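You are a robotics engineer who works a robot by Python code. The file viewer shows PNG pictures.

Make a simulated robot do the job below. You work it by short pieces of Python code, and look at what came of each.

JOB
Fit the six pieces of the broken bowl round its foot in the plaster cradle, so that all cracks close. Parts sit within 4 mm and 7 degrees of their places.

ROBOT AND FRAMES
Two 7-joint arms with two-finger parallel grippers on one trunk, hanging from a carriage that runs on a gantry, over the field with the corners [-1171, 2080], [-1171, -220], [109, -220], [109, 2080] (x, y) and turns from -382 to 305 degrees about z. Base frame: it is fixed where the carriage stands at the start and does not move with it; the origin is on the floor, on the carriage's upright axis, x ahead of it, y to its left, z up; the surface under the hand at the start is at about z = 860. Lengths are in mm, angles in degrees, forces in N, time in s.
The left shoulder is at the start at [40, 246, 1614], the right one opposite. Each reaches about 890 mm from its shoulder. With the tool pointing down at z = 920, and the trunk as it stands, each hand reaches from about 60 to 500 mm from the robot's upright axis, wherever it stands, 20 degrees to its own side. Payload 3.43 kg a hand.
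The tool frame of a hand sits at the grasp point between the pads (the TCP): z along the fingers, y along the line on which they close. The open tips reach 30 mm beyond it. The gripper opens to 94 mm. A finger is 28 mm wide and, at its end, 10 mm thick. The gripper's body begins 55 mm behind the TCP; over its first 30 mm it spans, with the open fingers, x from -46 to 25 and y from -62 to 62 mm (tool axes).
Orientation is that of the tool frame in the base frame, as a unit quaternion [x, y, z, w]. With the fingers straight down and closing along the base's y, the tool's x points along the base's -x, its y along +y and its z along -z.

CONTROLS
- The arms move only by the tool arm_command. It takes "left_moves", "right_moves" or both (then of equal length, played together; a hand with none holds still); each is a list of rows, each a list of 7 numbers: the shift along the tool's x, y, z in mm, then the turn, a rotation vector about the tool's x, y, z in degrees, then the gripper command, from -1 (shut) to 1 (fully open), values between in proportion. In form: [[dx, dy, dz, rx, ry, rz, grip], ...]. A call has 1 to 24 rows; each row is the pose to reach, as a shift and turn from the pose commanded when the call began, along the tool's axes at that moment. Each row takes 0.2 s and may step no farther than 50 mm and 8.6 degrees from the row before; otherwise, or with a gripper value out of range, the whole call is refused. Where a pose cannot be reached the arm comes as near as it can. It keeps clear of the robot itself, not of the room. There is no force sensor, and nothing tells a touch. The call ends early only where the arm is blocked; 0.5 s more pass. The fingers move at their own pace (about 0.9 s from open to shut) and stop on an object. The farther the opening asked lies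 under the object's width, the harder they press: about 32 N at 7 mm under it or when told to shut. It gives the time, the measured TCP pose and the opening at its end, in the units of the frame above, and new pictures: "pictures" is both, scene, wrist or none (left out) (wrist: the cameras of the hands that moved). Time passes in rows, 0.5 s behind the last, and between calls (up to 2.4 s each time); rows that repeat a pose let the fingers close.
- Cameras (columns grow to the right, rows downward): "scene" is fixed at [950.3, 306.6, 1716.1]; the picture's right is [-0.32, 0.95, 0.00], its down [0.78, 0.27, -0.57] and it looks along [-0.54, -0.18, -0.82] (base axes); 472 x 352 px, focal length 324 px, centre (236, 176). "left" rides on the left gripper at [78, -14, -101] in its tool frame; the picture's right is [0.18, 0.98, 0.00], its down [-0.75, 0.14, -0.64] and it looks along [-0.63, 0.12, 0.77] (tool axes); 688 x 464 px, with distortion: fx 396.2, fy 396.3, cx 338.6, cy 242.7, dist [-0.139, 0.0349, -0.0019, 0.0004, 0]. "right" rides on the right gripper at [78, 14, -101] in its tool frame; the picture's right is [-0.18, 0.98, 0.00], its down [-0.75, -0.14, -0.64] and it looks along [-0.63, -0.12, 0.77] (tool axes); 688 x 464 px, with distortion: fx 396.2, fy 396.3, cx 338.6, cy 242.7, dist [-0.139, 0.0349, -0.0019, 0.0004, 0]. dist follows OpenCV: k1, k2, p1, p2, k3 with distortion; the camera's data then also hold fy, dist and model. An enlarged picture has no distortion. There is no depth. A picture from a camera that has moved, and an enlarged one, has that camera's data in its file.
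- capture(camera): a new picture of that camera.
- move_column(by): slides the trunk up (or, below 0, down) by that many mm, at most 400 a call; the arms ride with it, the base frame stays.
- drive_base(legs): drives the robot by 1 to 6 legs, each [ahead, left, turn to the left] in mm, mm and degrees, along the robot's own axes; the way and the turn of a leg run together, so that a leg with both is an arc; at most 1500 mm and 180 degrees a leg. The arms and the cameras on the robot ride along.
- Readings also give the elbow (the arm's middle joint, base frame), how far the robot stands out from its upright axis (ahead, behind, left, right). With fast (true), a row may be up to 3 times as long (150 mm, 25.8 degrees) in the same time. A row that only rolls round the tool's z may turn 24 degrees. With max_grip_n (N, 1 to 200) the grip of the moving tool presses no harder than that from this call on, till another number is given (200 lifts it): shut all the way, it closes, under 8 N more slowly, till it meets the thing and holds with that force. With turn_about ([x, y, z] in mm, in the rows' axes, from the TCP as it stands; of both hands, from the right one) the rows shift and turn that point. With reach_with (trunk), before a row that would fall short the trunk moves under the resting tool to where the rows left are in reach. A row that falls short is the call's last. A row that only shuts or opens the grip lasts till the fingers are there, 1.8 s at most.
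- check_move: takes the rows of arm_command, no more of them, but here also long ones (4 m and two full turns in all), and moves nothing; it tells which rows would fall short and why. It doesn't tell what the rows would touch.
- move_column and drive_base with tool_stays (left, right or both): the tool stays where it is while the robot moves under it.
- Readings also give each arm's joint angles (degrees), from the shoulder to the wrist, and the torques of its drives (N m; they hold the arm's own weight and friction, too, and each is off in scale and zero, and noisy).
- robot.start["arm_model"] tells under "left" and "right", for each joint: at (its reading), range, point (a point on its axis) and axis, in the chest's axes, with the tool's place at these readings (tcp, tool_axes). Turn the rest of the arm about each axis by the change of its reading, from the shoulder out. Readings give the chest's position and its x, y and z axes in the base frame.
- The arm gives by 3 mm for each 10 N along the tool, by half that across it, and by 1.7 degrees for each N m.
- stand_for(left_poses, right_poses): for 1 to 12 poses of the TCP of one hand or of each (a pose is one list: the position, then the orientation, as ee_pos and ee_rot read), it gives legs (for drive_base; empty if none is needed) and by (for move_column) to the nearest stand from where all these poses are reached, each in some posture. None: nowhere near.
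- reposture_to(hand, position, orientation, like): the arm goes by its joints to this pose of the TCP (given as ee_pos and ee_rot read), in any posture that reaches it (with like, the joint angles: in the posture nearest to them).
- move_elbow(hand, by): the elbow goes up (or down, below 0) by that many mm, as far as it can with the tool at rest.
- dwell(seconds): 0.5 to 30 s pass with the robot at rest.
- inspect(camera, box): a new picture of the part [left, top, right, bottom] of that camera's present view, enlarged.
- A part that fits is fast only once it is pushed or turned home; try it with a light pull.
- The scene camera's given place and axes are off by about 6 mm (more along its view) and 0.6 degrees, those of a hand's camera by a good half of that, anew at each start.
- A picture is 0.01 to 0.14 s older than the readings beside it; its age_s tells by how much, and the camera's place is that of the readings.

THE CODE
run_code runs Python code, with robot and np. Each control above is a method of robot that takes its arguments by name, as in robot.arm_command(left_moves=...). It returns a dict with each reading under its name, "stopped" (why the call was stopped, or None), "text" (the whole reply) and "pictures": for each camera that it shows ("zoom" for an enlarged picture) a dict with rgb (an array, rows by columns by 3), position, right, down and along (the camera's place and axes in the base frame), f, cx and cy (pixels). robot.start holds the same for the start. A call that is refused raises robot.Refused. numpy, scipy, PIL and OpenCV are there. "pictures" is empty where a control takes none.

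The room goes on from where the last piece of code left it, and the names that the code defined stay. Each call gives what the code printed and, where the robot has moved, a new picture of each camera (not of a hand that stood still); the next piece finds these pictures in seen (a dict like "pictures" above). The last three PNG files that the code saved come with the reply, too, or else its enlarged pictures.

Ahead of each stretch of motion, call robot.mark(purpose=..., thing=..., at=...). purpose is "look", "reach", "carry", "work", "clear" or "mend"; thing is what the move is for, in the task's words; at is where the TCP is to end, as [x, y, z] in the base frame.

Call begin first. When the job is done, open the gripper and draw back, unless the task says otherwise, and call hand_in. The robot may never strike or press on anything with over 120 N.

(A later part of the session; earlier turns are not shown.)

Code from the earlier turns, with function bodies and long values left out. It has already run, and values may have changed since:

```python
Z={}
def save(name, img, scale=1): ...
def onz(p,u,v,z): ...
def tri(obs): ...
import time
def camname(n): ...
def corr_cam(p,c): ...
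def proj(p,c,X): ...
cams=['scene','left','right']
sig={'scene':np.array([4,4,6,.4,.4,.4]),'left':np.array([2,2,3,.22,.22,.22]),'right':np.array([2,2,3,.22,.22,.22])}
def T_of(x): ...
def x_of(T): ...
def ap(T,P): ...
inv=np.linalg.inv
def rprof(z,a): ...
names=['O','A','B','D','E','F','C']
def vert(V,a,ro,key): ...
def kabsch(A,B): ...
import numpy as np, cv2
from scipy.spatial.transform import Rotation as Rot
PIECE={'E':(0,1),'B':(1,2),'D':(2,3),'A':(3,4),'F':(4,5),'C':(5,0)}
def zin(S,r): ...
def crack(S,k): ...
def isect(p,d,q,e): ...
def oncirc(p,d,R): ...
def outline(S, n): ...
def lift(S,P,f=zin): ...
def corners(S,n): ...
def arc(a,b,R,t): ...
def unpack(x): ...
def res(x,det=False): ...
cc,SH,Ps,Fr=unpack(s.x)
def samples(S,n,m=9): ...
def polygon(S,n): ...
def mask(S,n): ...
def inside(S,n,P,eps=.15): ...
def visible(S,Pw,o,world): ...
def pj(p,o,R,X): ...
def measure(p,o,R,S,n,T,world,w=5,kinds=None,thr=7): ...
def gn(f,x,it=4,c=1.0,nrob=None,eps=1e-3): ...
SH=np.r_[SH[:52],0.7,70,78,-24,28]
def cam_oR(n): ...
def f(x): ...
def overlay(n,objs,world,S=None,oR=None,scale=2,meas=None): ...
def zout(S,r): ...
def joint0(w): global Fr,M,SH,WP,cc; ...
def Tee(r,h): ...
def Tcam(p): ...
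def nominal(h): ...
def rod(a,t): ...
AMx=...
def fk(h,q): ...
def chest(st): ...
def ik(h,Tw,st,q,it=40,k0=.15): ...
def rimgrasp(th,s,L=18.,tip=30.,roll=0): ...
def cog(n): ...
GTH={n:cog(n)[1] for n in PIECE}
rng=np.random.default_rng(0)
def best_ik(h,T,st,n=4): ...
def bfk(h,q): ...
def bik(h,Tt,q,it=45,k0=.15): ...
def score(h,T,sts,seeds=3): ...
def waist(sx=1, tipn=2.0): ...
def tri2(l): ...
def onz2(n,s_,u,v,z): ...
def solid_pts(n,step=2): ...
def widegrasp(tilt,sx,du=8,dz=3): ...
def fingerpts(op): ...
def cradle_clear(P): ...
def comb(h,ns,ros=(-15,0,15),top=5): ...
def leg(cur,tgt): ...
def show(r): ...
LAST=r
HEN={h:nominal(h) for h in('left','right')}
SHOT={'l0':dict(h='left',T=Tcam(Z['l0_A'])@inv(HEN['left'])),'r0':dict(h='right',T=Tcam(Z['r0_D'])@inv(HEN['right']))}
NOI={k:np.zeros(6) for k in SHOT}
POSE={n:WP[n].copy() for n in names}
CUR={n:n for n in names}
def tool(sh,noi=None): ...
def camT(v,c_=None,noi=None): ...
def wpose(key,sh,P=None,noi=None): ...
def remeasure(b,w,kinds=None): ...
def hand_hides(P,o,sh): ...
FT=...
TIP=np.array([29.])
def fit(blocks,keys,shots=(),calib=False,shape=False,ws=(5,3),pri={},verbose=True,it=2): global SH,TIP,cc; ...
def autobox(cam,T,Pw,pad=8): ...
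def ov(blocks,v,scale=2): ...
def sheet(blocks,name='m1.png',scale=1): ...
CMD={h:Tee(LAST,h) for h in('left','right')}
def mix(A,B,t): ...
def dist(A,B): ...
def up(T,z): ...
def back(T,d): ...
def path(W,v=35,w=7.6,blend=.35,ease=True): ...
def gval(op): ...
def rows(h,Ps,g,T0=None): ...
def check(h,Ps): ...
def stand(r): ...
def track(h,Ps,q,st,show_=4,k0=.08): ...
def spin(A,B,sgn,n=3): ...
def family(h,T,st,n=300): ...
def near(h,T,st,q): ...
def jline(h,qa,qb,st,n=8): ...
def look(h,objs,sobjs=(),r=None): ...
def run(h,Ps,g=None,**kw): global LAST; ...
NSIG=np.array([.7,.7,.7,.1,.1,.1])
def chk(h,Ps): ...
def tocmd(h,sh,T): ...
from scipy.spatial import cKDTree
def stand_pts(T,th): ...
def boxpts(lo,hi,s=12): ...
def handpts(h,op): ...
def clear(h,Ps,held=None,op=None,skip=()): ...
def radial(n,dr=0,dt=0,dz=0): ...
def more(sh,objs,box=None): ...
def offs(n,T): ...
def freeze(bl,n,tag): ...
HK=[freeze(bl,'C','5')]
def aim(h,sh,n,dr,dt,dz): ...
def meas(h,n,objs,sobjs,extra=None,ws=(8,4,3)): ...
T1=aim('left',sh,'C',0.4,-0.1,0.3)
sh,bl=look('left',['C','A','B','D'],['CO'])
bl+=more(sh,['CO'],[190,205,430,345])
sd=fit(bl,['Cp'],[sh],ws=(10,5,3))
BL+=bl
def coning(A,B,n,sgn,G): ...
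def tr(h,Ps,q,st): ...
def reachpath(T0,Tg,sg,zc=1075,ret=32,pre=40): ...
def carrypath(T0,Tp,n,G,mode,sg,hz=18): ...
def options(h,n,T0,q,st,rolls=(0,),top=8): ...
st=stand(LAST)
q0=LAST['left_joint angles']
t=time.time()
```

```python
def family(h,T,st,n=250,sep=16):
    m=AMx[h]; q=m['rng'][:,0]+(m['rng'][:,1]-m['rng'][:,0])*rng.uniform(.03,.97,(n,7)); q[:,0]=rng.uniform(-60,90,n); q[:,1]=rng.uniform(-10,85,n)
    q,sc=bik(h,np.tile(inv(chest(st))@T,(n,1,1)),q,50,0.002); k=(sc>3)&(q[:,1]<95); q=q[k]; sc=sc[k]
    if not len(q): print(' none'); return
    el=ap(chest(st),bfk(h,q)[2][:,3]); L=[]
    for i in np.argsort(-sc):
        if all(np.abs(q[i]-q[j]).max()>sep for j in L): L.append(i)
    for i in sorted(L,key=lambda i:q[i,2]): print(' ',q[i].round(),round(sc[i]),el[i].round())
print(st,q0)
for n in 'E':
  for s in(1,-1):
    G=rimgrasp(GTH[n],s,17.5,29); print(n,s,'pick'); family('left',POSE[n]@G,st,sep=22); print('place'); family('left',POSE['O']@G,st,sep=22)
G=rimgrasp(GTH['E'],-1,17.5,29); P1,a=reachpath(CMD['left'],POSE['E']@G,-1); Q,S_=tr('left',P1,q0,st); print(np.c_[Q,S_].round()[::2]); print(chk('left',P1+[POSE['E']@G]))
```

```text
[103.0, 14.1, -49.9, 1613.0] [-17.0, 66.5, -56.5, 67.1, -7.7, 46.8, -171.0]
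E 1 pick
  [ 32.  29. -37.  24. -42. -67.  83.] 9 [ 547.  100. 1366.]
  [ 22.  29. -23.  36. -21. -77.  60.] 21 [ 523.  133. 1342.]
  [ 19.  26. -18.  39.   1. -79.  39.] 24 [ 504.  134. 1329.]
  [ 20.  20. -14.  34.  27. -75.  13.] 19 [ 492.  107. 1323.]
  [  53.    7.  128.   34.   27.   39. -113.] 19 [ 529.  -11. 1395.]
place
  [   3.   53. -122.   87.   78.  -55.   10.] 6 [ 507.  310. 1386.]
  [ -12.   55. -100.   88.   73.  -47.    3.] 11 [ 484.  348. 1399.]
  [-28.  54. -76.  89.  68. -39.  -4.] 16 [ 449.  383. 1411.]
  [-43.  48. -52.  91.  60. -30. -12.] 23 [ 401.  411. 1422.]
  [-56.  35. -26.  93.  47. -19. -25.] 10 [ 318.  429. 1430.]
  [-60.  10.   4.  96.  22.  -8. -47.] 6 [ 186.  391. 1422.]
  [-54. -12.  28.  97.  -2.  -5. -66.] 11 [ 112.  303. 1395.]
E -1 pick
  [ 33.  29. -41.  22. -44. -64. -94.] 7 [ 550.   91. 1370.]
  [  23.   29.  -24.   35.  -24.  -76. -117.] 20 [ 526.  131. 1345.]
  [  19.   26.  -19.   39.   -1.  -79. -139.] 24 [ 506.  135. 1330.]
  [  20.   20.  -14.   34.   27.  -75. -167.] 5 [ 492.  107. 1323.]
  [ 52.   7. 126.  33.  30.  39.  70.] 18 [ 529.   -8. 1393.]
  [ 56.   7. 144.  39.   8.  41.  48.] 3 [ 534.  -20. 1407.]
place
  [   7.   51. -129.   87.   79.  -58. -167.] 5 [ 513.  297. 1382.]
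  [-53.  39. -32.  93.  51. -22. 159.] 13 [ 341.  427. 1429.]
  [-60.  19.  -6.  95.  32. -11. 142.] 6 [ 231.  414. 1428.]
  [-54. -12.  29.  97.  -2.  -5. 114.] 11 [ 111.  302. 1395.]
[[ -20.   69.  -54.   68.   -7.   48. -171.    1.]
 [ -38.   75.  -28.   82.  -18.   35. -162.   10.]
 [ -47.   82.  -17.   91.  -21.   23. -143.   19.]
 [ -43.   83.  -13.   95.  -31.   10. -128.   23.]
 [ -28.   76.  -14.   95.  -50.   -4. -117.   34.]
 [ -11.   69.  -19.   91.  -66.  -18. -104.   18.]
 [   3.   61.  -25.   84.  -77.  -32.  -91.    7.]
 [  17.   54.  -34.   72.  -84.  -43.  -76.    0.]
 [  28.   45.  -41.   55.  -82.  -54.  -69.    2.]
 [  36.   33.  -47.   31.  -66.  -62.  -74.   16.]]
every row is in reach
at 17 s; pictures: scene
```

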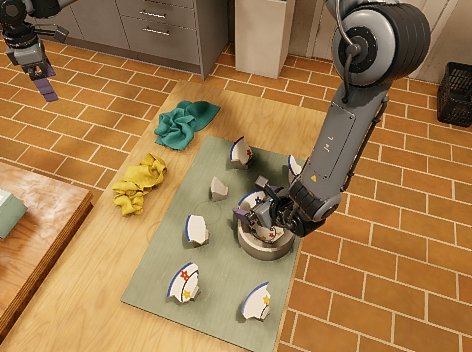

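```python
G=rimgrasp(GTH['E'],1,17.5,29); Tg=POSE['E']@G; Tp=POSE['O']@G
a_=up(back(CMD['left'],35),45); qa=tr('left',path([CMD['left'],a_]),q0,st)[0][-1]
qb,sc=near('left',back(Tg,60),st,[19,26,-18,39,1,-79,39]); print(qa.round(),qb.round(),sc); jline('left',qa,qb,st,10)
P1,a=reachpath(CMD['left'],Tg,-1); Q,S_=tr('left',P1+[Tg],q0,st); print(a,len(P1)); print(np.c_[Q,S_].round()[::3],Q[-1]); print(chk('left',P1[1::2]+[Tg]))
for q in (Q[-1],qb):
  for mode in('spin','cone'):
    P2,a2=carrypath(Tg,Tp,'E',G,mode,0); Q2,S2=tr('left',[Tg]+P2+[Tp],q,st); print(mode,a2,len(P2)); print(np.c_[Q2,S2].round()[::4],Q2[-1].round())
```

```text
[ -39.   78.  -38.   80.   -3.   47. -166.] [ 15.  27. -17.  54.   1. -91.  39.] 24.218542472744275
0.0 [ 548.  240. 1044.] [-0.38 -0.63 -0.68] low 1013.0
0.1 [ 604.  212. 1007.] [-0.15 -0.61 -0.78] low 971.0
0.2 [662. 188. 983.] [ 0.09 -0.55 -0.83] low 945.0
0.3 [716. 170. 970.] [ 0.3  -0.45 -0.84] low 930.0
0.4 [761. 157. 964.] [ 0.46 -0.3  -0.83] low 921.0
0.5 [794. 148. 963.] [ 0.57 -0.13 -0.81] low 915.0
0.6 [813. 139. 966.] [ 0.6   0.06 -0.8 ] low 912.0
0.7 [817. 127. 971.] [ 0.57  0.24 -0.79] low 913.0
0.8 [809. 109. 978.] [ 0.47  0.4  -0.78] low 919.0
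0.9 [788.  83. 991.] [ 0.33  0.53 -0.78] low 931.0
1.0 [ 759.   49. 1010.] [ 0.15  0.63 -0.77] low 951.0
-293.6766389907116 39
[[ -20.   69.  -54.   68.   -7.   48. -171.    1.]
 [ -42.   70.  -21.   79.  -23.   36. -156.   16.]
 [ -51.   73.   -6.   87.  -30.   25. -130.   15.]
 [ -54.   72.    3.   92.  -36.   15. -105.   12.]
 [ -51.   70.    7.   96.  -42.    4.  -81.   15.]
 [ -41.   69.    3.   96.  -51.   -7.  -55.   25.]
 [ -26.   66.   -3.   93.  -64.  -16.  -30.   20.]
 [ -15.   62.   -7.   90.  -71.  -27.   -5.   13.]
 [  -7.   57.  -10.   87.  -77.  -39.   19.    7.]
 [   5.   52.  -17.   79.  -84.  -49.   45.    0.]
 [  20.   51.  -36.   68.  -84.  -48.   72.    0.]
 [  24.   43.  -35.   55.  -80.  -60.   88.    4.]
 [  30.   35.  -37.   40.  -67.  -69.   97.   17.]
 [  34.   29.  -42.   21.  -44.  -64.   86.    6.]] [ 33.98  28.59 -41.83  20.92 -44.27 -63.71  86.22]
left hand would fall short: row 13, 14, 15, 16, 17, 18, 19, 20 (row 13: joint 3, 7 at its end (1 is at the shoulder); short by 5.0 mm and 134.0 degrees; another posture of the arm reaches the last pose; with reach_with the robot looks for a place from which the rows are in reach)
spin 68.1394156782308 18
[[  34.   29.  -42.   21.  -44.  -64.   86.    6.]
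 [  13.   32.   -3.   61.  -84.  -94.  104.    0.]
 [ -16.   62.  -26.  104.  -58.  -69.   98.   26.]
 [ -10.   72.  -89.  113.   63.  -60.   11.   21.]
 [ -10.   58. -104.   95.   80.  -48.   -2.    4.]] [  -9.   55. -104.   88.   74.  -49.    5.]
cone -82.93886812360415 18
[[  34.   29.  -42.   21.  -44.  -64.   86.    6.]
 [  14.   32.   -5.   60.  -84.  -95.  106.    0.]
 [  -3.   61.  -42.  101.  -69.  -76.  114.   15.]
 [  33.   60. -147.  109.   83.  -73.   16.    0.]
 [ -10.   58. -104.   95.   80.  -48.   -2.    4.]] [  -9.   55. -104.   88.   74.  -48.    4.]
spin 68.1394156782308 18
[[ 19.  26. -18.  39.   1. -79.  39.  24.]
 [ -1.  32.  -6.  79.  -3. -96.  34.  19.]
 [-36.  41.  -2. 108.  -5. -78.  29.  30.]
 [-35.  68. -59. 114.  59. -56.   3.  25.]
 [-35.  57. -69.  97.  70. -37. -10.  14.]] [-33.  53. -69.  90.  66. -36.  -6.]
cone -82.93886812360415 18
[[  19.   26.  -18.   39.    1.  -79.   39.   24.]
 [  -0.   33.   -9.   78.   -2.  -97.   35.   18.]
 [ -30.   53.  -20.  107.    0.  -83.   41.   32.]
 [  12.   66. -119.  110.   80.  -66.    5.    4.]
 [ -10.   58. -104.   95.   80.  -48.   -2.    4.]] [  -9.   55. -104.   88.   74.  -48.    4.]
at 17 s; pictures: scene
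```

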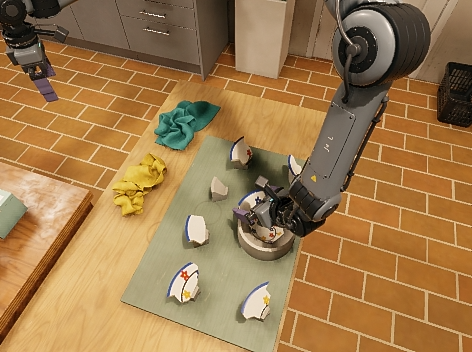

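```python
def fam(h,T,st,n=200,sep=14,mn=6):
    m=AMx[h]; q=m['rng'][:,0]+(m['rng'][:,1]-m['rng'][:,0])*rng.uniform(.03,.97,(n,7)); q[:,0]=rng.uniform(-60,90,n); q[:,1]=rng.uniform(-10,85,n)
    q,sc=bik(h,np.tile(inv(chest(st))@T,(n,1,1)),q,50,0.002); k=(sc>mn)&(q[:,1]<95)&(q[:,1]>0); q=q[k]; sc=sc[k]; L=[]
    for i in np.argsort(-sc):
        if all(np.abs(q[i]-q[j]).max()>sep for j in L): L.append(i)
    return q[L]
def btr(h,PP,q,st,it=5):
    Ci=inv(chest(st)); q=np.array(q,float); q=np.tile(q,(len(PP),1)) if q.ndim==1 else q; Q=[];S_=[]
    for k in range(PP.shape[1]):
        q,sc=bik(h,Ci@PP[:,k],q,it,0.0); Q.append(q); S_.append(sc)
    return np.stack(Q,1),np.stack(S_,1)
def sstep(t): t=np.clip(t,0,1); return t*t*(3-2*t)
def transit(h,A,B,qa,st,zmin,N=300,K=26,qbs=None,bulge=25):
    """candidate paths from A to B: wrist timings from joint space, TCP on a raised arc"""
    qbs=fam(h,B,st) if qbs is None else qbs; t=np.linspace(0,1,K+1); PP=[]; Cs=chest(st)
    for i in range(N):
        qb=qbs[i%len(qbs)]; k=rng.uniform(-.8,.8,7)*(i>=len(qbs)); tt=t[:,None]+k*(t*(1-t))[:,None]
        q=qa+(qb-qa)*tt; R=Cs[:3,:3]@bfk(h,q)[0]
        e0=Rot.from_matrix(A[:3,:3]@R[0].T).as_rotvec(); e1=Rot.from_matrix(B[:3,:3]@R[-1].T).as_rotvec()
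        R=Rot.from_rotvec(e0*(1-t)[:,None]+e1*t[:,None]).as_matrix()@R
        p=A[:3,3]*(1-t)[:,None]+B[:3,3]*t[:,None]; p[:,:2]+=4*(t*(1-t))[:,None]*rng.normal(0,bulge,2)*(i>=len(qbs))
        p[:,2]+=np.maximum(zmin-p[:,2],0)*sstep(t*4)*sstep((1-t)*4)
        T=np.tile(np.eye(4),(K+1,1,1)); T[:,:3,:3]=R; T[:,:3,3]=p; PP.append(T)
    PP=np.array(PP); Q,S_=btr(h,PP[:,1:],qa,st)
    dp=np.linalg.norm(np.diff(PP[:,:,:3,3],axis=1),axis=2); dr=np.degrees(np.arccos(np.clip((np.einsum('nkij,nkij->nk',PP[:,1:,:3,:3],PP[:,:-1,:3,:3])-1)/2,-1,1)))
    L=np.maximum(dp/38,dr/8.2).sum(1); return PP,Q,S_,L
def pick_best(PP,Q,S_,L,extra=0,skip=3,cap=16,top=4):
    m=np.where(S_.min(1)<-1,S_.min(1),S_[:,skip:].min(1)); jl=np.abs(np.diff(Q,axis=1)).max(2).sum(1)
    sc=np.minimum(m,cap)+.5*np.minimum(S_[:,-1],25)-.5*L-.02*jl+extra+np.minimum(Q[:,:,1].min(1)-5,0); o=np.argsort(-sc)
    for i in o[:top]: print(i,'score',round(sc[i],1),'margin',round(m[i]),'rows',round(L[i],1),'jl',round(jl[i]),Q[i,-1].round())
    return o[0]
def rows(h,Ps,g,T0=None):
    T0=CMD[h] if T0 is None else T0; out=[]; pv=np.zeros(3)
    for P,gg in zip(Ps,g):
        x=x_of(inv(T0)@P); v=x[3:]; n=np.linalg.norm(v)
        if n>1e-6:
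            alt=v/n*(n-360)
            if np.linalg.norm(alt-pv)<np.linalg.norm(v-pv): v=alt
        pv=v; out.append([float(a) for a in np.r_[x[:3],v,gg]])
    return out
A_=up(back(CMD['left'],30),12); qa=tr('left',[mix(CMD['left'],A_,.5),A_],q0,st)[0][-1]; B_=back(Tg,42)
t=time.time(); PP,Q,S_,L=transit('left',A_,B_,qa,st,1065); 
Q2,S2=btr('left',np.tile(np.array([Tg]+carrypath(Tg,Tp,'E',G,'spin',0)[0]+[Tp]),(len(PP),1,1,1)),Q[:,-1],st)
i=pick_best(PP,Q,S_,L,np.minimum(S2.min(1),16)); print(time.time()-t,S2[i].min(),Q2[i,-1].round()); print(np.c_[Q[i],S_[i],PP[i,1:,:3,3],PP[i,1:,2,2]*100].round()[::2])
P1=path([CMD['left']]+list(PP[i]),v=38,w=8.3); print(len(P1))
ops=[94]*4+[max(24,94-10*k) for k in range(len(P1)-4)]; clear('left',P1,None,ops); print(chk('left',P1[1::2]+[P1[-1],Tg]))
```

```text
75 score 9.7 margin 7 rows 34.5 jl 228 [ 16.  26. -18.  50.   9. -87.  32.]
144 score 9.6 margin 19 rows 35.7 jl 252 [ 18.  28. -17.  49. -18. -87.  56.]
87 score 7.8 margin 11 rows 35.2 jl 231 [ 16.  27. -17.  50.  -5. -88.  45.]
72 score 6.5 margin 4 rows 35.2 jl 241 [ 16.  26. -18.  50.   9. -87.  32.]
1.5736737251281738 12.37071325465746 [-40.  50. -58.  91.  62. -32. -10.]
[[ -32.   70.  -37.   73.  -14.   46. -167.    5.  554.  229. 1011.  -68.]
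 [ -45.   69.  -17.   79.  -19.   41. -153.   19.  572.  213. 1032.  -70.]
 [ -57.   68.   -1.   86.  -20.   34. -134.    9.  589.  198. 1057.  -72.]
 [ -59.   64.    8.   90.  -24.   26. -118.    7.  606.  183. 1065.  -76.]
 [ -57.   60.   12.   93.  -27.   17. -101.    9.  623.  168. 1065.  -79.]
 [ -55.   56.   15.   96.  -29.    5.  -84.   11.  640.  154. 1065.  -83.]
 [ -50.   52.   16.   99.  -31.   -8.  -65.   16.  657.  140. 1065.  -87.]
 [ -44.   47.   16.  101.  -33.  -22.  -46.   22.  673.  127. 1065.  -90.]
 [ -36.   42.   15.  101.  -36.  -38.  -28.   30.  690.  114. 1065.  -92.]
 [ -27.   36.   14.  100.  -38.  -55.  -11.   39.  706.  101. 1065.  -93.]
 [ -18.   30.   11.   95.  -28.  -71.   -1.   44.  722.   89. 1056.  -91.]
 [  -7.   30.   -1.   82.  -10.  -80.   11.   35.  738.   77. 1027.  -88.]
 [   7.   28.  -13.   62.    4.  -85.   25.   30.  754.   66. 1001.  -81.]]
37
0: hand 9 C z82 | 1: hand 27 C z99 | 2: hand 30 C z101 | 3: hand 42 cradle z108 | 4: hand 51 cradle z116 | 5: hand 61 cradle z126 | 6: hand 70 cradle z135 | 7: hand 75 cradle z140 | 8: hand 77 cradle z142 | 9: hand 80 cradle z143 | 10: hand 84 cradle z146 | 11: hand 89 cradle z148 | 12: hand 92 cradle z148 | 13: hand 95 cradle z149 | 14: hand 96 D z149 | 15: hand 93 D z149 | 16: hand 90 D z150 | 17: hand 86 D z150 | 18: hand 83 D z150 | 19: hand 80 D z150 | 20: hand 77 D z151 | 21: hand 75 D z151 | 22: hand 74 D z151 | 23: hand 73 D z151 | 24: hand 73 D z151 | 25: hand 73 D z150 | 26: hand 73 D z148 | 27: hand 70 E z142 | 28: hand 62 E z135 | 29: hand 55 E z126 | 30: hand 47 E z117 | 31: hand 39 E z107 | 32: hand 32 E z98 | 33: hand 27 E z91 | 34: hand 25 E z85 | 35: hand 24 E z83 | 36: hand 24 E z82
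every row is in reach
at 17 s; pictures: scene
```

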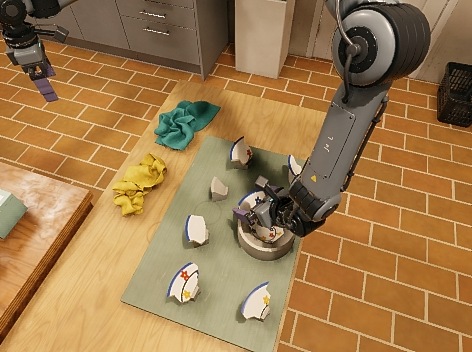

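```python
def mk(p,th,T): robot.mark(purpose=p,thing=th,at=[float(a) for a in T[:3,3]])
mk('reach','second bowl piece',Tg)
OPEN=26
run('left',P1,[1.0]*4+[gval(max(OPEN,94-10*k)) for k in range(1,len(P1)-3)],max_grip_n=20)
sh,bl=look('left',['E','F','D'],['E','CO'])
fit([b for b in bl if b['v'][0]!='s'],[],[sh],ws=(12,6,3)); print(NOI[sh],'target in tool',x_of(inv(tool(sh))@Tg)); sheet(bl)
```

```text
t 21.7 stopped None pos [674.6, 126.7, 1065.4] err [ 1.46  1.53  0.41 -0.03 -0.11  0.05] open 26.2 q [-31.1, 83.2, -32.0, 102.3, -0.9, -14.7, -18.0] chest [103.0, 14.2, 1612.3]
["left joints allow a turn about the tool's z of: [150.0, -300.0]"]
t 25.8 stopped None pos [762.7, 59.3, 996.9] err [-0.92 -0.38 -0.91  0.05  0.1   0.22] open 26.2 q [19.7, 28.8, -18.5, 46.2, -27.4, -85.6, 64.8] chest [103.4, 14.9, 1615.5]
["left joints allow a turn about the tool's z of: [280.0, -200.0]"]
l9 cam-tool vs ee [ 0.93 -0.05 -0.1  -0.09 -0.14  0.01] mean vs cmd [-0.45 -0.4  -0.96  0.    0.03  0.22]
l9_E/E:96:0.17 l9_F/F:21:0.36
[ 1.05  0.46  0.13 -0.06 -0.04  0.02] target in tool [-0.59 -0.1  42.83  0.06  0.01 -0.24]
at 26 s; pictures: scene, left, m1.png
```

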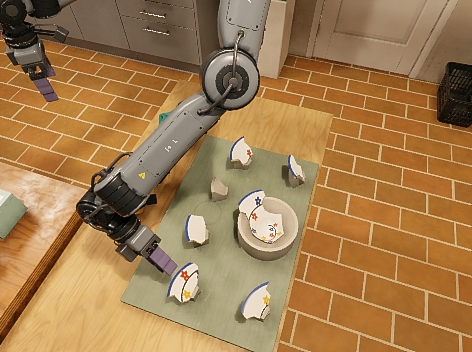

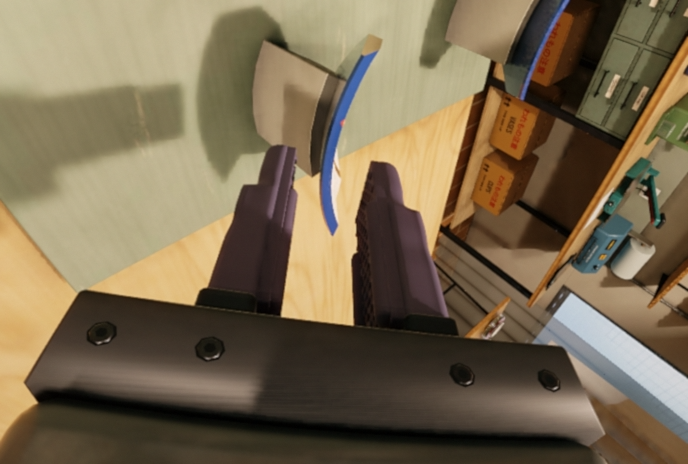

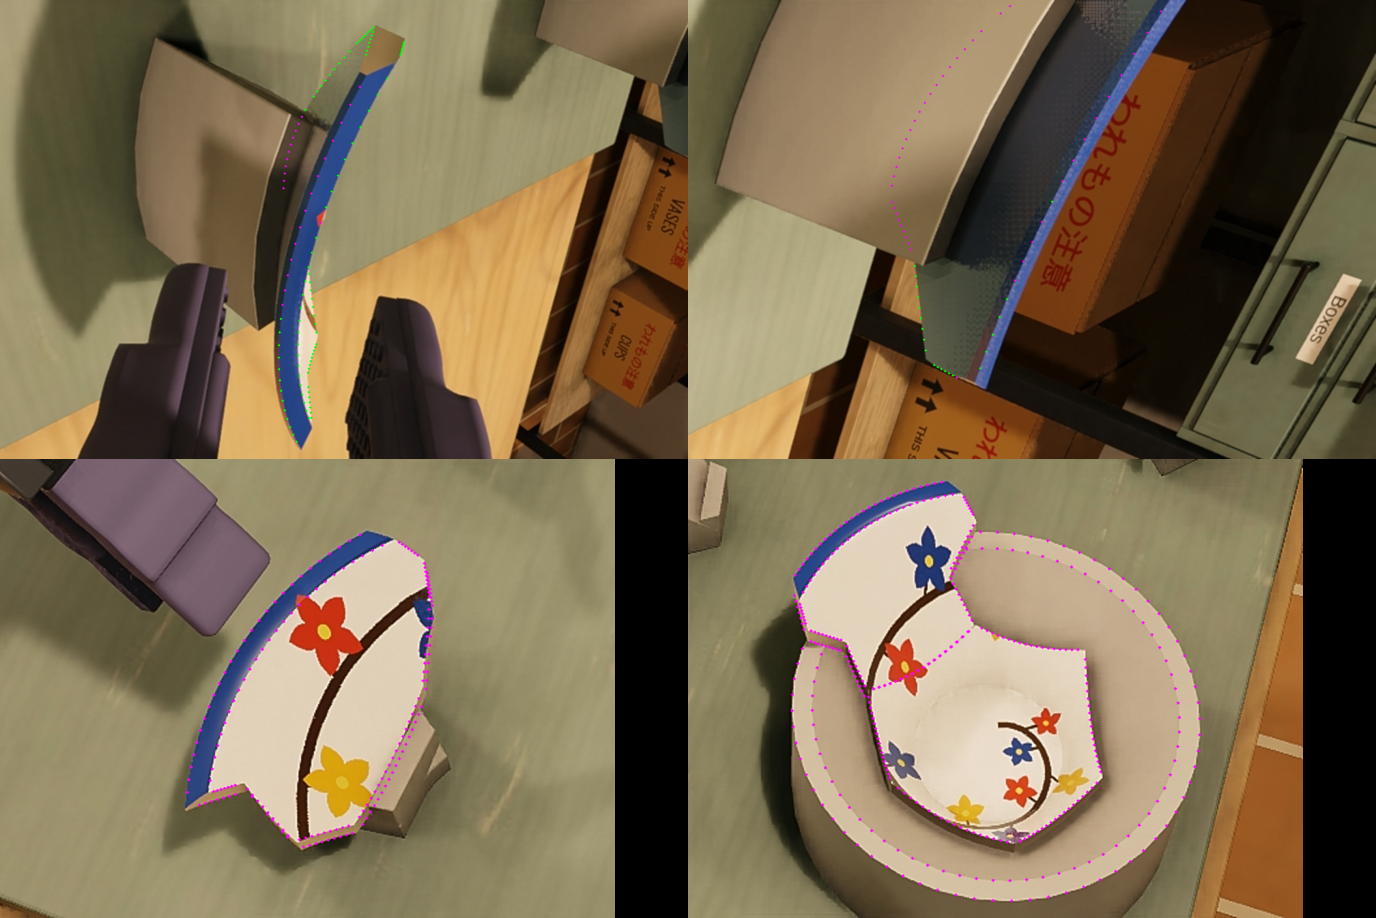

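```python
for b in bl: remeasure(b,3)
BL+=bl
def glob(shape=True,w=0):
    ks=[k for k in dict.fromkeys(b['key'] for b in BL)]; t=time.time()
    sd=fit(BL,ks,[s for s in SHOT if any(b['sh']==s or b['v'].split('_')[0]==s for b in BL)],calib=True,shape=shape,ws=(w,),verbose=False)
    print(cc,TIP,SH[:10],SH[52:],'O',x_of(POSE['O'])[:3],round(time.time()-t)); return sd
sd=glob(); print({k:v[:3] for k,v in NOI.items()}); print('C',offs('C',POSE['Cp']))
G=rimgrasp(GTH['E'],1,17.5,29); Tg=POSE['E']@G; print('target in tool',x_of(inv(tool(sh))@Tg))
```

```text
{'scene': array([ 0.17,  3.54,  4.91,  0.04, -0.2 ,  0.12]), 'left': array([ 3.82, -1.56, -0.63, -0.11, -0.02,  0.13]), 'right': array([ 1.86, -1.37,  3.34,  0.1 , -0.17,  0.08])} [29.36] [83.26 88.82  1.2  -0.    0.    1.2   0.01 -2.15 -0.04 -0.36] [  0.55  70.98  78.76 -23.56  28.  ] O [563.73 259.72 966.27] 8
{'l0': array([ 0.4 ,  0.17, -0.28]), 'r0': array([-0.03,  0.23,  0.25]), 'l1': array([ 0.76,  0.7 , -0.  ]), 'l2': array([ 1.02,  0.1 , -0.03]), 'l3': array([ 0.1 ,  0.12, -0.06]), 'l4': array([-0.,  0., -0.]), 'l5': array([-0.29,  0.01, -0.35]), 'l6': array([ 0.17, -0.17,  0.27]), 'l7': array([ 0.81, -0.15,  0.25]), 'l8': array([-0.32, -0.36,  0.19]), 'l9': array([0.54, 0.22, 0.19])}
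C [ 0.62  0.42  0.95 -0.24 -0.26  0.24]
target in tool [-0.58 -0.14 43.43  0.04  0.   -0.25]
at 26 s; pictures: none, as the robot has not moved
```

```python
import inspect as _i
def fit(blocks,keys,shots=(),calib=False,shape=False,ws=(5,3),pri={},verbose=True,it=2):
    global SH,cc,TIP
    keys=list(keys); shots=list(shots)
    for w in ws:
        for b in blocks:
            if w or b['m'] is None: remeasure(b,w or 3)
        sm0={n:samples(SH,n)[0] for n in names}; nr=sum(len(b['m'][0]) for b in blocks); cache={}
        piv={k:T_of(np.r_[sm0[k[0]].mean(0)*(k[0]!='O'),0,0,0]) for k in keys}; pvi={k:inv(piv[k]) for k in keys}
        def un(x):
            P=dict(POSE); no=dict(NOI); i=0
            for k in keys:
                if x[i:i+6].any(): P[k]=POSE[k]@piv[k]@T_of(x[i:i+6])@pvi[k]
                i+=6
            for s in shots: no[s]=x[i:i+6]; i+=6
            c_=cc; tip=TIP; S=SH
            if calib: c_=dict(zip(cams,x[i:i+18].reshape(3,6))); tip=x[i+18:i+19]; i+=19
            if shape: S=x[i:]
            return P,no,c_,tip,S
        def f(x):
            P,no,c_,tip,S=un(x); r=[]
            sm=sm0 if np.array_equal(S,SH) else cache.get(S.tobytes()) or cache.setdefault(S.tobytes(),{n:samples(S,n)[0] for n in names})
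            Tc={v:camT(v,c_,no) for v in {b['v'] for b in blocks}}
            for b in blocks:
                I,U,N=b['m']; T=Tc[b['v']]; r.append(((pj(Z[b['v']],T[:3,3],T[:3,:3],ap(wpose(b['key'],b['sh'],P,no),sm[b['ob']][I]))-U)*N).sum(1)/b.get('sg',.6 if b['v'][0]=='s' else 1.0))
            for s in shots: r.append(no[s]/NSIG)
            for k in keys:
                if k=='O': r.append(np.r_[P[k][2,:2]/.001,x_of(P[k])[5]/.001])
                elif k in pri: r.append(x_of(pvi[k]@inv(pri[k][0])@P[k]@piv[k])/pri[k][1])
                elif k in'ABDEF': r.append(P[k][2,:2]/.01)
            if calib:
                for c in cams: r.append(c_[c]/sig[c])
                for v,(a,b_),(px,py) in FT:
                    h=camname(v); T=HEN[h]@T_of(c_[h]); r.append((pj(Z[v],T[:3,3],T[:3,:3],np.array([[px,py,tip[0]]]))[0]-[a/2,b_/2])/3)
                r.append((tip-29)/1.5)
            if shape: r.append([S[4]/.001,(S[8]-.03)/.01,S[9]/.01,S[3]/.003,S[6]/.003]); r.append((S-SH)/3)
            return np.concatenate(r)
        x=np.concatenate([np.zeros(6*len(keys))]+[NOI[s] for s in shots]+([cc[c] for c in cams]+[TIP] if calib else [])+([SH] if shape else []))
        x,H=gn(f,x,it,1.0,nr); r=f(x); P,no,c_,tip,S=un(x); POSE.update(P); NOI.update(no); cc=c_; TIP=tip; SH=S.copy()
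    if verbose:
        i=0;o=[]
        for b in blocks:
            k=len(b['m'][0]); o.append(f"{b['v']}/{b['key']}:{k}:{np.median(np.abs(r[i:i+k])) if k else 0:.2f}"); i+=k
        print(' '.join(o))
    return np.sqrt(np.diag(inv(H)))
sd=glob(); print('C',offs('C',POSE['Cp']))
SP={n:solid_pts(n) for n in PIECE}; SP['O']=solid_pts('O'); SP['O'][:,2]=np.maximum(SP['O'][:,2],-66)
G=rimgrasp(GTH['E'],1,17.5,29.3); Tg=POSE['E']@G; print('target in tool',x_of(inv(tool(sh))@Tg))
Tc=tocmd('left',sh,Tg); Ps=path([CMD['left'],back(Tc,24),Tc],v=16)
P2,a2=carrypath(Tc,POSE['O']@G,'E',G,'spin',0); print(chk('left',[Tc]+P2+[POSE['O']@G]))
if run('left',Ps):
    sh,bl=look('left',['E'],['E']); fit(bl,[],[sh],ws=(8,4)); print(NOI[sh],'target in tool',x_of(inv(tool(sh))@Tg)); sheet(bl)
```

```text
{'scene': array([ 0.55,  3.04,  5.08,  0.01, -0.23,  0.15]), 'left': array([ 3.95, -1.52, -0.66, -0.09, -0.07,  0.14]), 'right': array([ 2.17, -1.05,  3.29,  0.15, -0.22,  0.07])} [29.36] [83.46 88.99  1.22 -0.    0.    1.21  0.   -2.22  0.06 -0.03] [  0.57  70.96  78.74 -24.59  28.  ] O [563.75 259.69 967.33] 7
C [ 0.27  0.31  0.08 -0.15 -0.04  0.14]
target in tool [-0.45 -0.28 43.22 -0.37 -0.04 -0.14]
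every row is in reach
t 27.0 stopped None pos [768.2, 84.5, 963.7] err [-0.01 -1.72 -2.14  0.09 -0.29 -0.03] open 26.2 q [23.2, 28.2, -24.7, 34.2, -21.6, -76.0, 61.8] chest [103.5, 14.8, 1615.5]
["left joints allow a turn about the tool's z of: [260.0, -180.0]"]
l10 cam-tool vs ee [-1.07  1.75  1.87 -0.05  0.04  0.03] mean vs cmd [-0.55 -0.85 -1.21  0.07 -0.27 -0.02]
l10_E/E:94:0.26 sl10_E/E:115:0.34
[ 1.02 -0.46 -0.12 -0.06  0.05  0.09] target in tool [-0.21  1.05  0.47  0.01  0.26  0.16]
at 27 s; pictures: scene, left, m1.png
```

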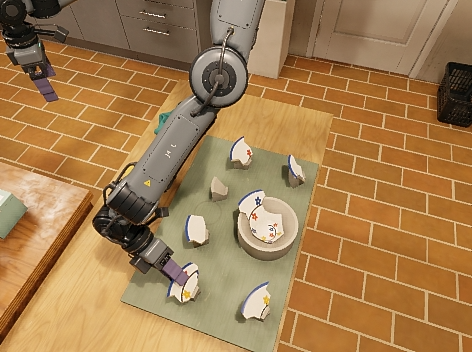

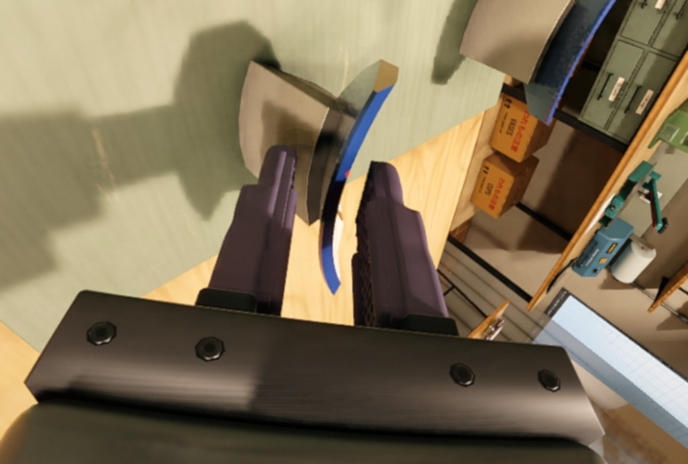

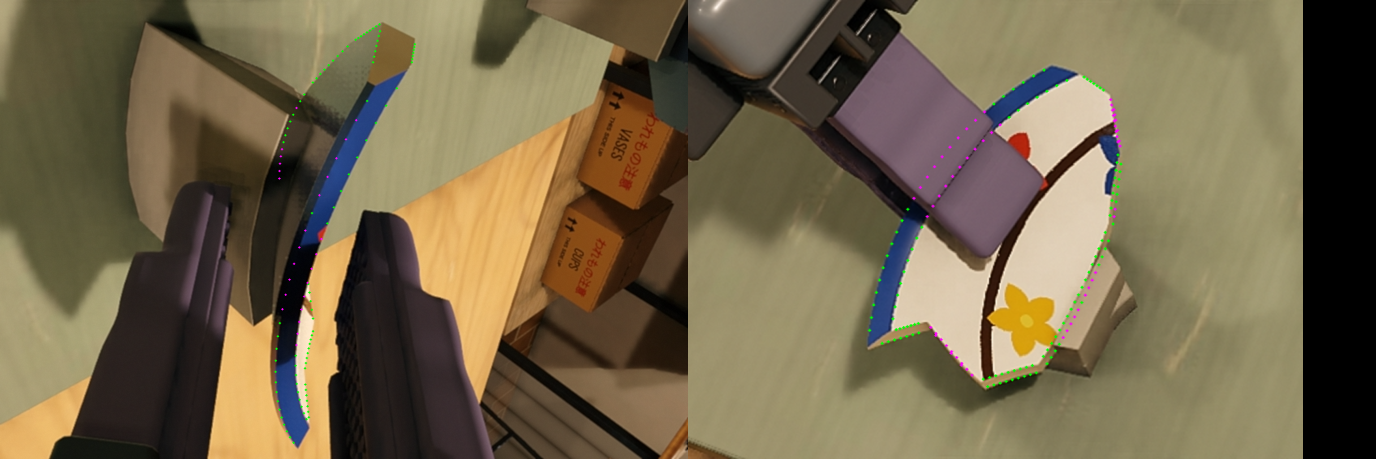

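```python
BL+=bl
def shut(h,n,G,sh,Tg,s):
    Tc=tocmd(h,sh,Tg@T_of([0,s*.5,0,0,0,0]))
    run(h,[Tc,Tc],-1,max_grip_n=25)
    POSE[n+'@']=inv(G@T_of([0,s*.5,0,0,0,0])); CUR[n]=n+'@'
    sh,bl=look(h,[n],[n]); sd=fit(bl,[n+'@'],[sh],ws=(10,6,3),pri={n+'@':(POSE[n+'@'].copy(),np.array([2,2,2,2,2,2]))})
    print('noise',NOI[sh],'shard vs plan',x_of(POSE[n+'@']@G),'sd',sd[:6],'moved on stand',offs(n,POSE['O']@inv(POSE[n])@wpose(n+'@',sh))); sheet(bl); return sh,bl
sh,bl=shut('left','E',G,sh,Tg,1)
```

```text
t 28.3 stopped None pos [769.8, 88.9, 964.6] err [-0.34  0.85 -0.28  0.28 -0.17  0.06] open 6.9 q [23.1, 28.4, -24.1, 34.3, -22.1, -76.0, 61.5] chest [103.5, 14.8, 1615.5]
["left joints allow a turn about the tool's z of: [260.0, -180.0]"]
l11 cam-tool vs ee [-0.32 -0.21 -0.13  0.04 -0.07  0.  ] mean vs cmd [-0.5   0.74 -0.34  0.3  -0.21  0.06]
l11_E/E@:41:0.24 sl11_E/E@:94:0.45
noise [-1.67  0.42 -0.74 -0.05 -0.02  0.02] shard vs plan [-0.92 -1.31 -1.11 -1.    1.61 -0.87] sd [0.44 0.22 0.44 0.19 0.15 0.13] moved on stand [-1.17  2.23  2.16 -0.67  0.76  1.69]
at 28 s; pictures: scene, left, m1.png
```

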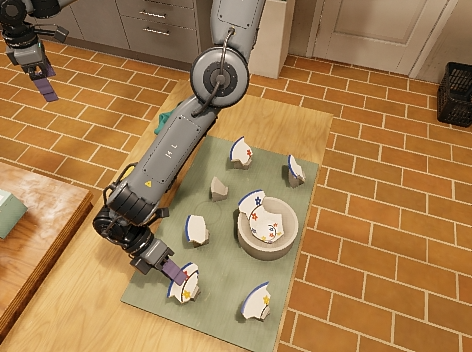

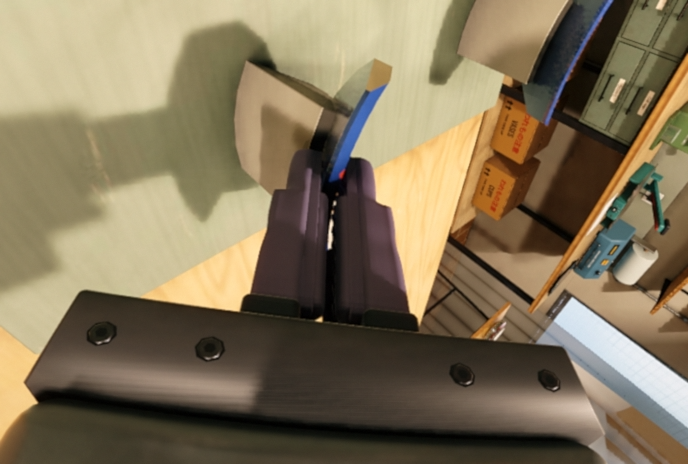

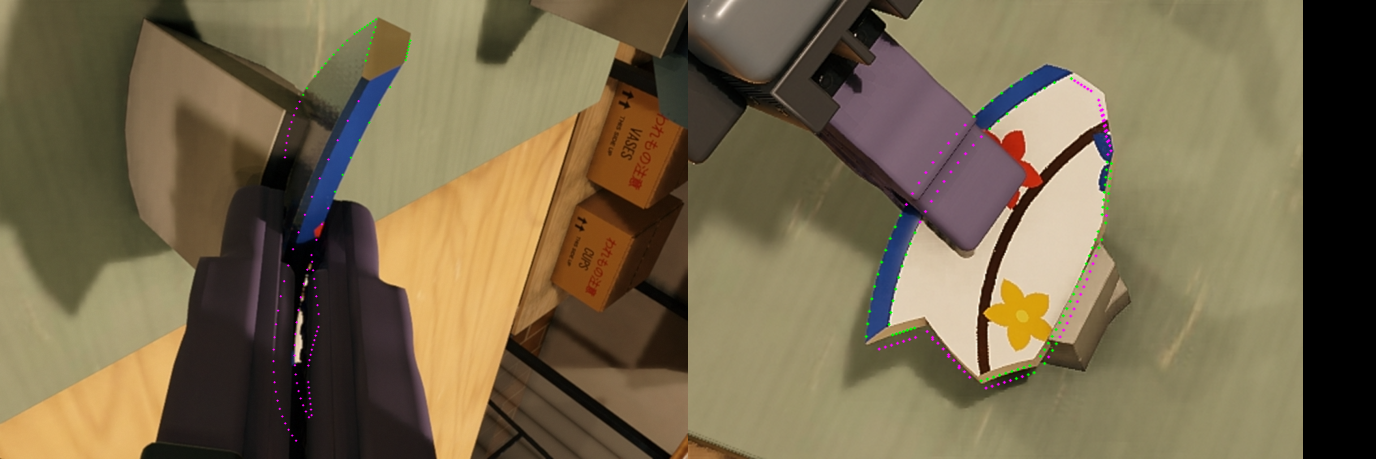

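```python
def inliers(bl):
    k=0
    for b in bl:
        remeasure(b,3); I,U,N=b['m']; T=camT(b['v']); P=ap(wpose(b['key'],b['sh']),samples(SH,b['ob'])[0][I])
        r=((pj(Z[b['v']],T[:3,3],T[:3,:3],P)-U)*N).sum(1)/(.6 if b['v'][0]=='s' else 1); k+=np.sum(1/(1+r*r))
    return k
def multi(bl,key,shots,T0,sg=(1.,1.),n=6,ws=(7,4,3),prs=2.):
    best=None; n0={s:NOI[s].copy() for s in shots}; piv=T_of(np.r_[samples(SH,key[0])[0].mean(0),0,0,0])
    for i in range(n):
        POSE[key]=T0@piv@T_of(np.r_[rng.normal(0,sg[0],3),rng.normal(0,sg[1],3)]*(i>0))@inv(piv); NOI.update({s:v.copy() for s,v in n0.items()})
        fit(bl,[key],shots,ws=ws,pri={key:(T0,np.full(6,prs))},verbose=False); k=inliers(bl)
        if best is None or k>best[0]: best=(k,POSE[key].copy(),{s:NOI[s].copy() for s in shots})
        print(round(k),end=' ')
    POSE[key]=best[1]; NOI.update(best[2]); return fit(bl,[key],shots,ws=(3,),pri={key:(T0,np.full(6,prs))})
NOI[sh]=np.zeros(6); t=time.time()
sd=multi(bl,'E@',[sh],inv(G@T_of([0,.5,0,0,0,0])),n=8)
print('noise',NOI[sh],'shard vs plan',x_of(POSE['E@']@G),'sd',sd[:6],'moved on stand',offs('E',POSE['O']@inv(POSE['E'])@wpose('E@',sh)),time.time()-t); sheet(bl)
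```

```text
94 97 123 123 68 58 93 47 l11_E/E@:41:0.23 sl11_E/E@:115:0.44
noise [ 0.59 -0.67 -0.17  0.03  0.02  0.02] shard vs plan [ 0.07 -0.96 -1.34 -0.09 -0.12 -0.47] sd [0.44 0.2  0.42 0.16 0.13 0.12] moved on stand [-0.23  0.38  0.89  0.36 -0.23  0.29] 5.621626853942871
at 28 s; pictures: m1.png
```

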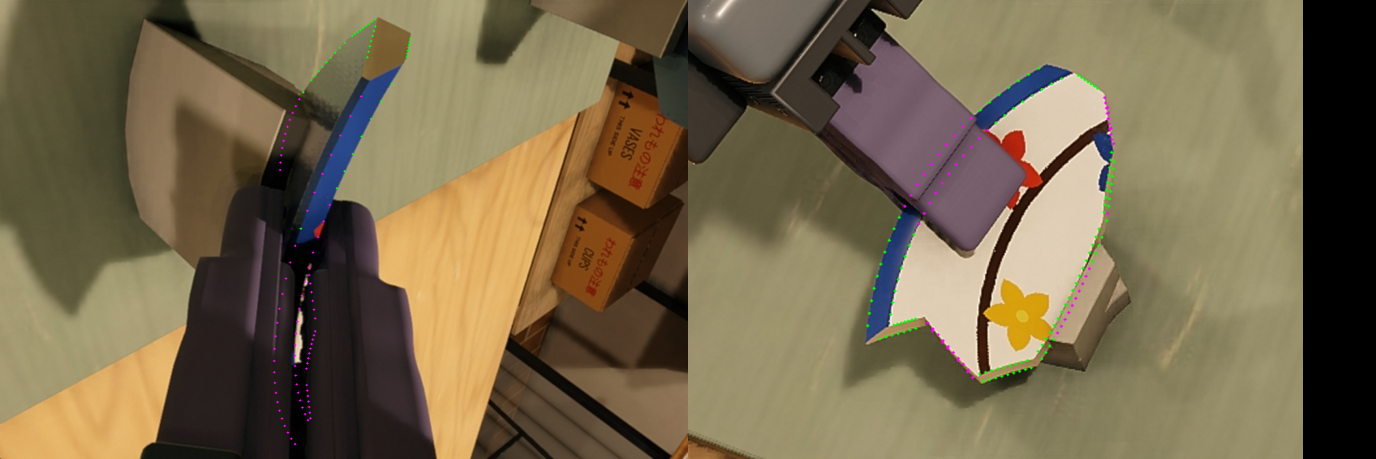

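```python
def gaps(n,T,others=None):
    """least plan gap (negative: overlap) between shard n at pose T and the parts in the cradle"""
    out={}; Oi=inv(POSE['O'])
    def outl(m,Tm):
        pg=polygon(SH,m); E=np.vstack([a+(b-a)*np.linspace(0,1,max(2,int(2*np.linalg.norm(b-a))),endpoint=False)[:,None] for a,b in zip(pg,np.roll(pg,-1,0))])
        return ap(Oi@Tm,(lift(SH,E)+lift(SH,E,zout))/2)[:,:2].astype(np.float32)
    A=outl(n,T)
    for m in others or [m for m in names if m=='O' or CUR[m].endswith('p')]:
        if m==n: continue
        B=outl(m,POSE[CUR[m]]); k=cKDTree(B).query(A)[0]<8
        if k.any(): out[m]=round(min(-cv2.pointPolygonTest(B.reshape(-1,1,2),(float(x),float(y)),True) for x,y in A[k]),2)
    return out
for dr,dt in((2,-2),(2,-1),(1.5,-1),(1,-1),(1,-.5),(.4,-.3)): print(dr,dt,gaps('E',POSE['O']@radial('E',dr,dt,0)))
HK.append(freeze(bl,'E','11')); BL+=bl
Gm=inv(POSE['E@']); Tp=POSE['O']@radial('E',2,-1.5,0)@Gm; Tpc=Tp@inv(tool(sh))@CMD['left']
st=stand(LAST); q0=LAST['left_joint angles']
P2,a2=carrypath(CMD['left'],Tp,'E',Gm,'spin',0,hz=16); print(len(P2),a2); clear('left',P2,'E',7); print(chk('left',P2+[Tp])); Q2,S2=tr('left',P2+[Tp],q0,st); print(np.c_[Q2,S2].round()[::3])
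```

```text
2 -2 {'O': 1.68, 'C': 2.13}
2 -1 {'O': 1.8, 'C': 1.15}
1.5 -1 {'O': 1.31, 'C': 1.24}
1 -1 {'O': 0.81, 'C': 1.33}
1 -0.5 {'O': 0.87, 'C': 0.83}
0.4 -0.3 {'O': 0.3, 'C': 0.75}
18 68.50951267752056
0: hand 18 standE z71 shard 9 standE | 1: hand 50 standE z104 shard 26 standE | 2: hand 82 standE z136 shard 50 standE | 3: hand 87 D z149 shard 62 standE | 4: hand 83 D z149 shard 63 standE | 5: hand 82 D z148 shard 70 standE | 6: hand 88 D z148 shard 71 cradle | 7: hand 86 cradle z148 shard 56 cradle | 8: hand 77 C z148 shard 46 cradle | 9: hand 68 C z148 shard 43 cradle | 10: hand 66 C z148 shard 48 cradle | 11: hand 68 C z148 shard 51 C | 12: hand 63 C z148 shard 56 C | 13: hand 61 C z141 shard 42 C | 14: hand 40 C z108 shard 20 C | 15: hand 31 cradle z96 shard 13 C | 16: hand 22 cradle z86 shard 6 C | 17: hand 18 cradle z82 shard 4 C
every row is in reach
[[ 20.  30. -21.  41. -25. -80.  64.  26.]
 [  2.  30.   0.  74. -43. -96.  65.  19.]
 [-23.  40.  -0.  99. -48. -82.  67.  33.]
 [-27.  74. -46. 115.   4. -68.  55.  29.]
 [-20.  67. -86. 110.  75. -51.  -5.   9.]
 [-19.  58. -92.  95.  76. -44.  -4.   8.]
 [-18.  55. -91.  88.  71. -44.   1.  13.]]
at 28 s; pictures: scene
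```

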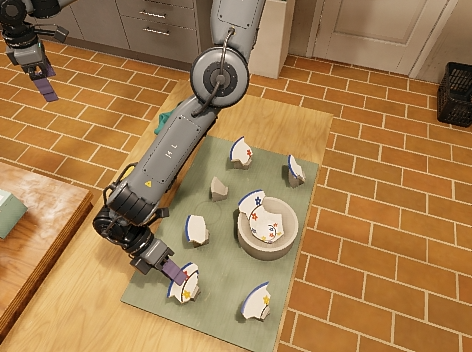

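```python
mk('carry','second bowl piece',Tp)
run('left',P2)
def meas(h,n,objs,sobjs,extra=None,ws=(6,4,3),prs=.4):
    sh,bl=look(h,objs,sobjs)
    if extra: bl+=more(sh,*extra)
    old=POSE[n+'@'].copy(); mv=[b for b in bl if (b['ob']!=n)!=(b['v'][0]=='s')]   # what tells where the tool is
    best=None
    for i in range(6):
        NOI[sh]=np.r_[rng.normal(0,.7,3),0,0,0]*(i>0); fit(mv,[],[sh],ws=(8,5,3),verbose=False); k=inliers(mv)
        if best is None or k>best[0]: best=(k,NOI[sh].copy())
    NOI[sh]=best[1]
    sd=fit(bl,[n+'@'],[sh],ws=ws,pri={n+'@':(old,np.full(6,prs))})
    T=wpose(n+'@',sh)
    print('noise',NOI[sh],'slip',x_of(POSE[n+'@']@inv(old)),'\noffset',offs(n,T),gaps(n,T),'tool vs cmd',x_of(inv(CMD[h])@tool(sh)),'sd',sd[-6:-3]); sheet(bl); return sh,bl
sh,bl=meas('left','E',['E','C','O'],['ECO'])
```

```text
t 32.4 stopped None pos [469.8, 272.2, 991.7] err [ 0.67  0.18 -0.07  0.05  0.12 -0.06] open 6.5 q [-28.2, 55.6, -77.1, 92.8, 70.0, -39.8, -6.2] chest [104.7, 14.5, 1612.8]
["left joints allow a turn about the tool's z of: [170.0, -230.0]"]
l12 cam-tool vs ee [-1.58 -1.04  0.72 -0.18 -0.05 -0.01] mean vs cmd [-0.12 -0.34  0.29 -0.03  0.09 -0.06]
l12_E/E@:54:0.27 l12_C/Cp:0:0.00 l12_O/O:146:0.20 sl12_ECO/E@:138:0.49 sl12_ECO/Cp:107:0.21 sl12_ECO/O:154:0.37
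noise [-0.8  -0.55  0.26 -0.11  0.06 -0.04] slip [-0.38 -0.54  0.41 -1.07  0.1  -0.5 ] 
offset [ 1.74 -0.41 14.95  0.2   1.21  0.61] {'O': 0.89, 'C': 0.71} tool vs cmd [-0.91 -0.89  0.56 -0.14  0.15 -0.1 ] sd [0.14 0.11 0.24]
at 32 s; pictures: scene, left, m1.png
```

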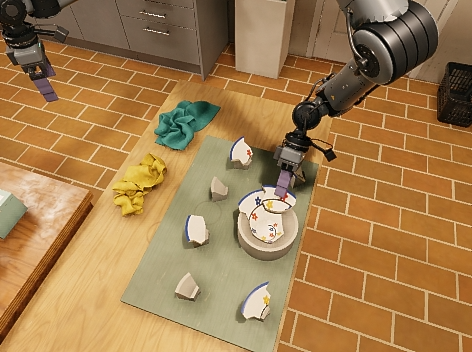

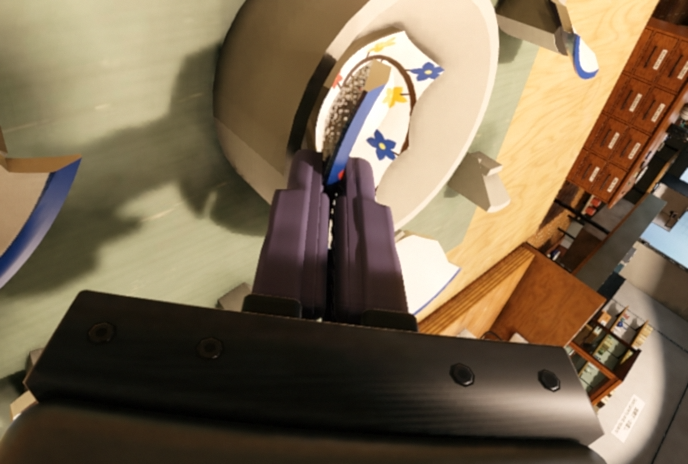

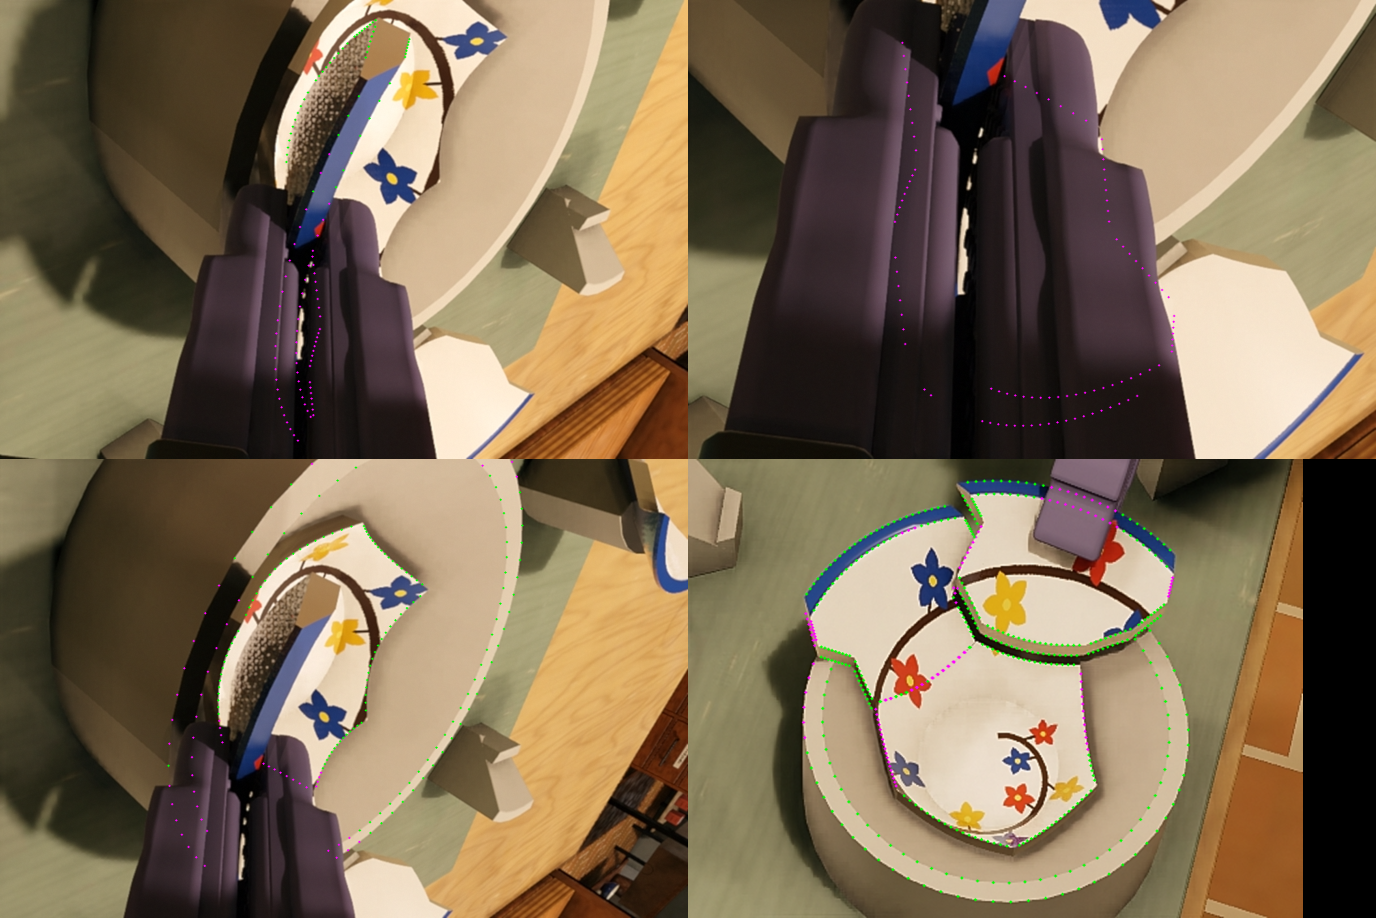

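```python
sd=fit(bl,['E@'],[sh],ws=(4,3),pri={'E@':(POSE['E@'].copy(),np.full(6,1.5))}); T=wpose('E@',sh); print(offs('E',T),gaps('E',T),sd)
HK.append(freeze(bl,'E','12')); BL+=[b for b in bl if len(b['m'][0])>10]
T1=aim('left',sh,'E',1.3,-1.0,3.6)
run('left',[mix(CMD['left'],T1,.35),mix(CMD['left'],T1,.65),mix(CMD['left'],T1,.88),T1])
sh,bl=meas('left','E',['E','O'],['ECO'],prs=.8)
```

```text
l12_E/E@:54:0.30 l12_C/Cp:0:0.00 l12_O/O:146:0.20 sl12_ECO/E@:138:0.46 sl12_ECO/Cp:107:0.21 sl12_ECO/O:154:0.37
[ 1.72 -0.42 14.97  0.17  1.24  0.62] {'O': 0.86, 'C': 0.72} [0.2  0.12 0.23 0.15 0.12 0.13 0.14 0.12 0.29 0.07 0.06 0.07]
t 33.6 stopped None pos [472.9, 270.4, 982.9] err [-1.5   3.06 -0.27 -0.85 -0.02 -0.02] open 6.5 q [-27.6, 55.4, -76.9, 91.1, 67.5, -39.1, -4.5] chest [105.1, 14.5, 1612.8]
["left joints allow a turn about the tool's z of: [180.0, -230.0]"]
l13 cam-tool vs ee [-0.    0.27  0.53  0.05 -0.15  0.06] mean vs cmd [-1.5   3.2  -0.01 -0.82 -0.1   0.01]
l13_E/E@:54:0.75 l13_O/O:151:0.32 sl13_ECO/E@:147:0.39 sl13_ECO/Cp:93:0.26 sl13_ECO/O:136:0.41
noise [ 0.21 -0.46  0.55 -0.05 -0.03 -0.07] slip [ 0.26 -0.41  0.15 -0.7  -0.12  0.27] 
offset [-2.27 -0.43  6.1   0.13  1.46 -0.5 ] {'O': -3.0, 'C': -1.83} tool vs cmd [-1.29  2.75  0.54 -0.88 -0.13 -0.06] sd [0.14 0.11 0.28]
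at 34 s; pictures: scene, left, m1.png
```

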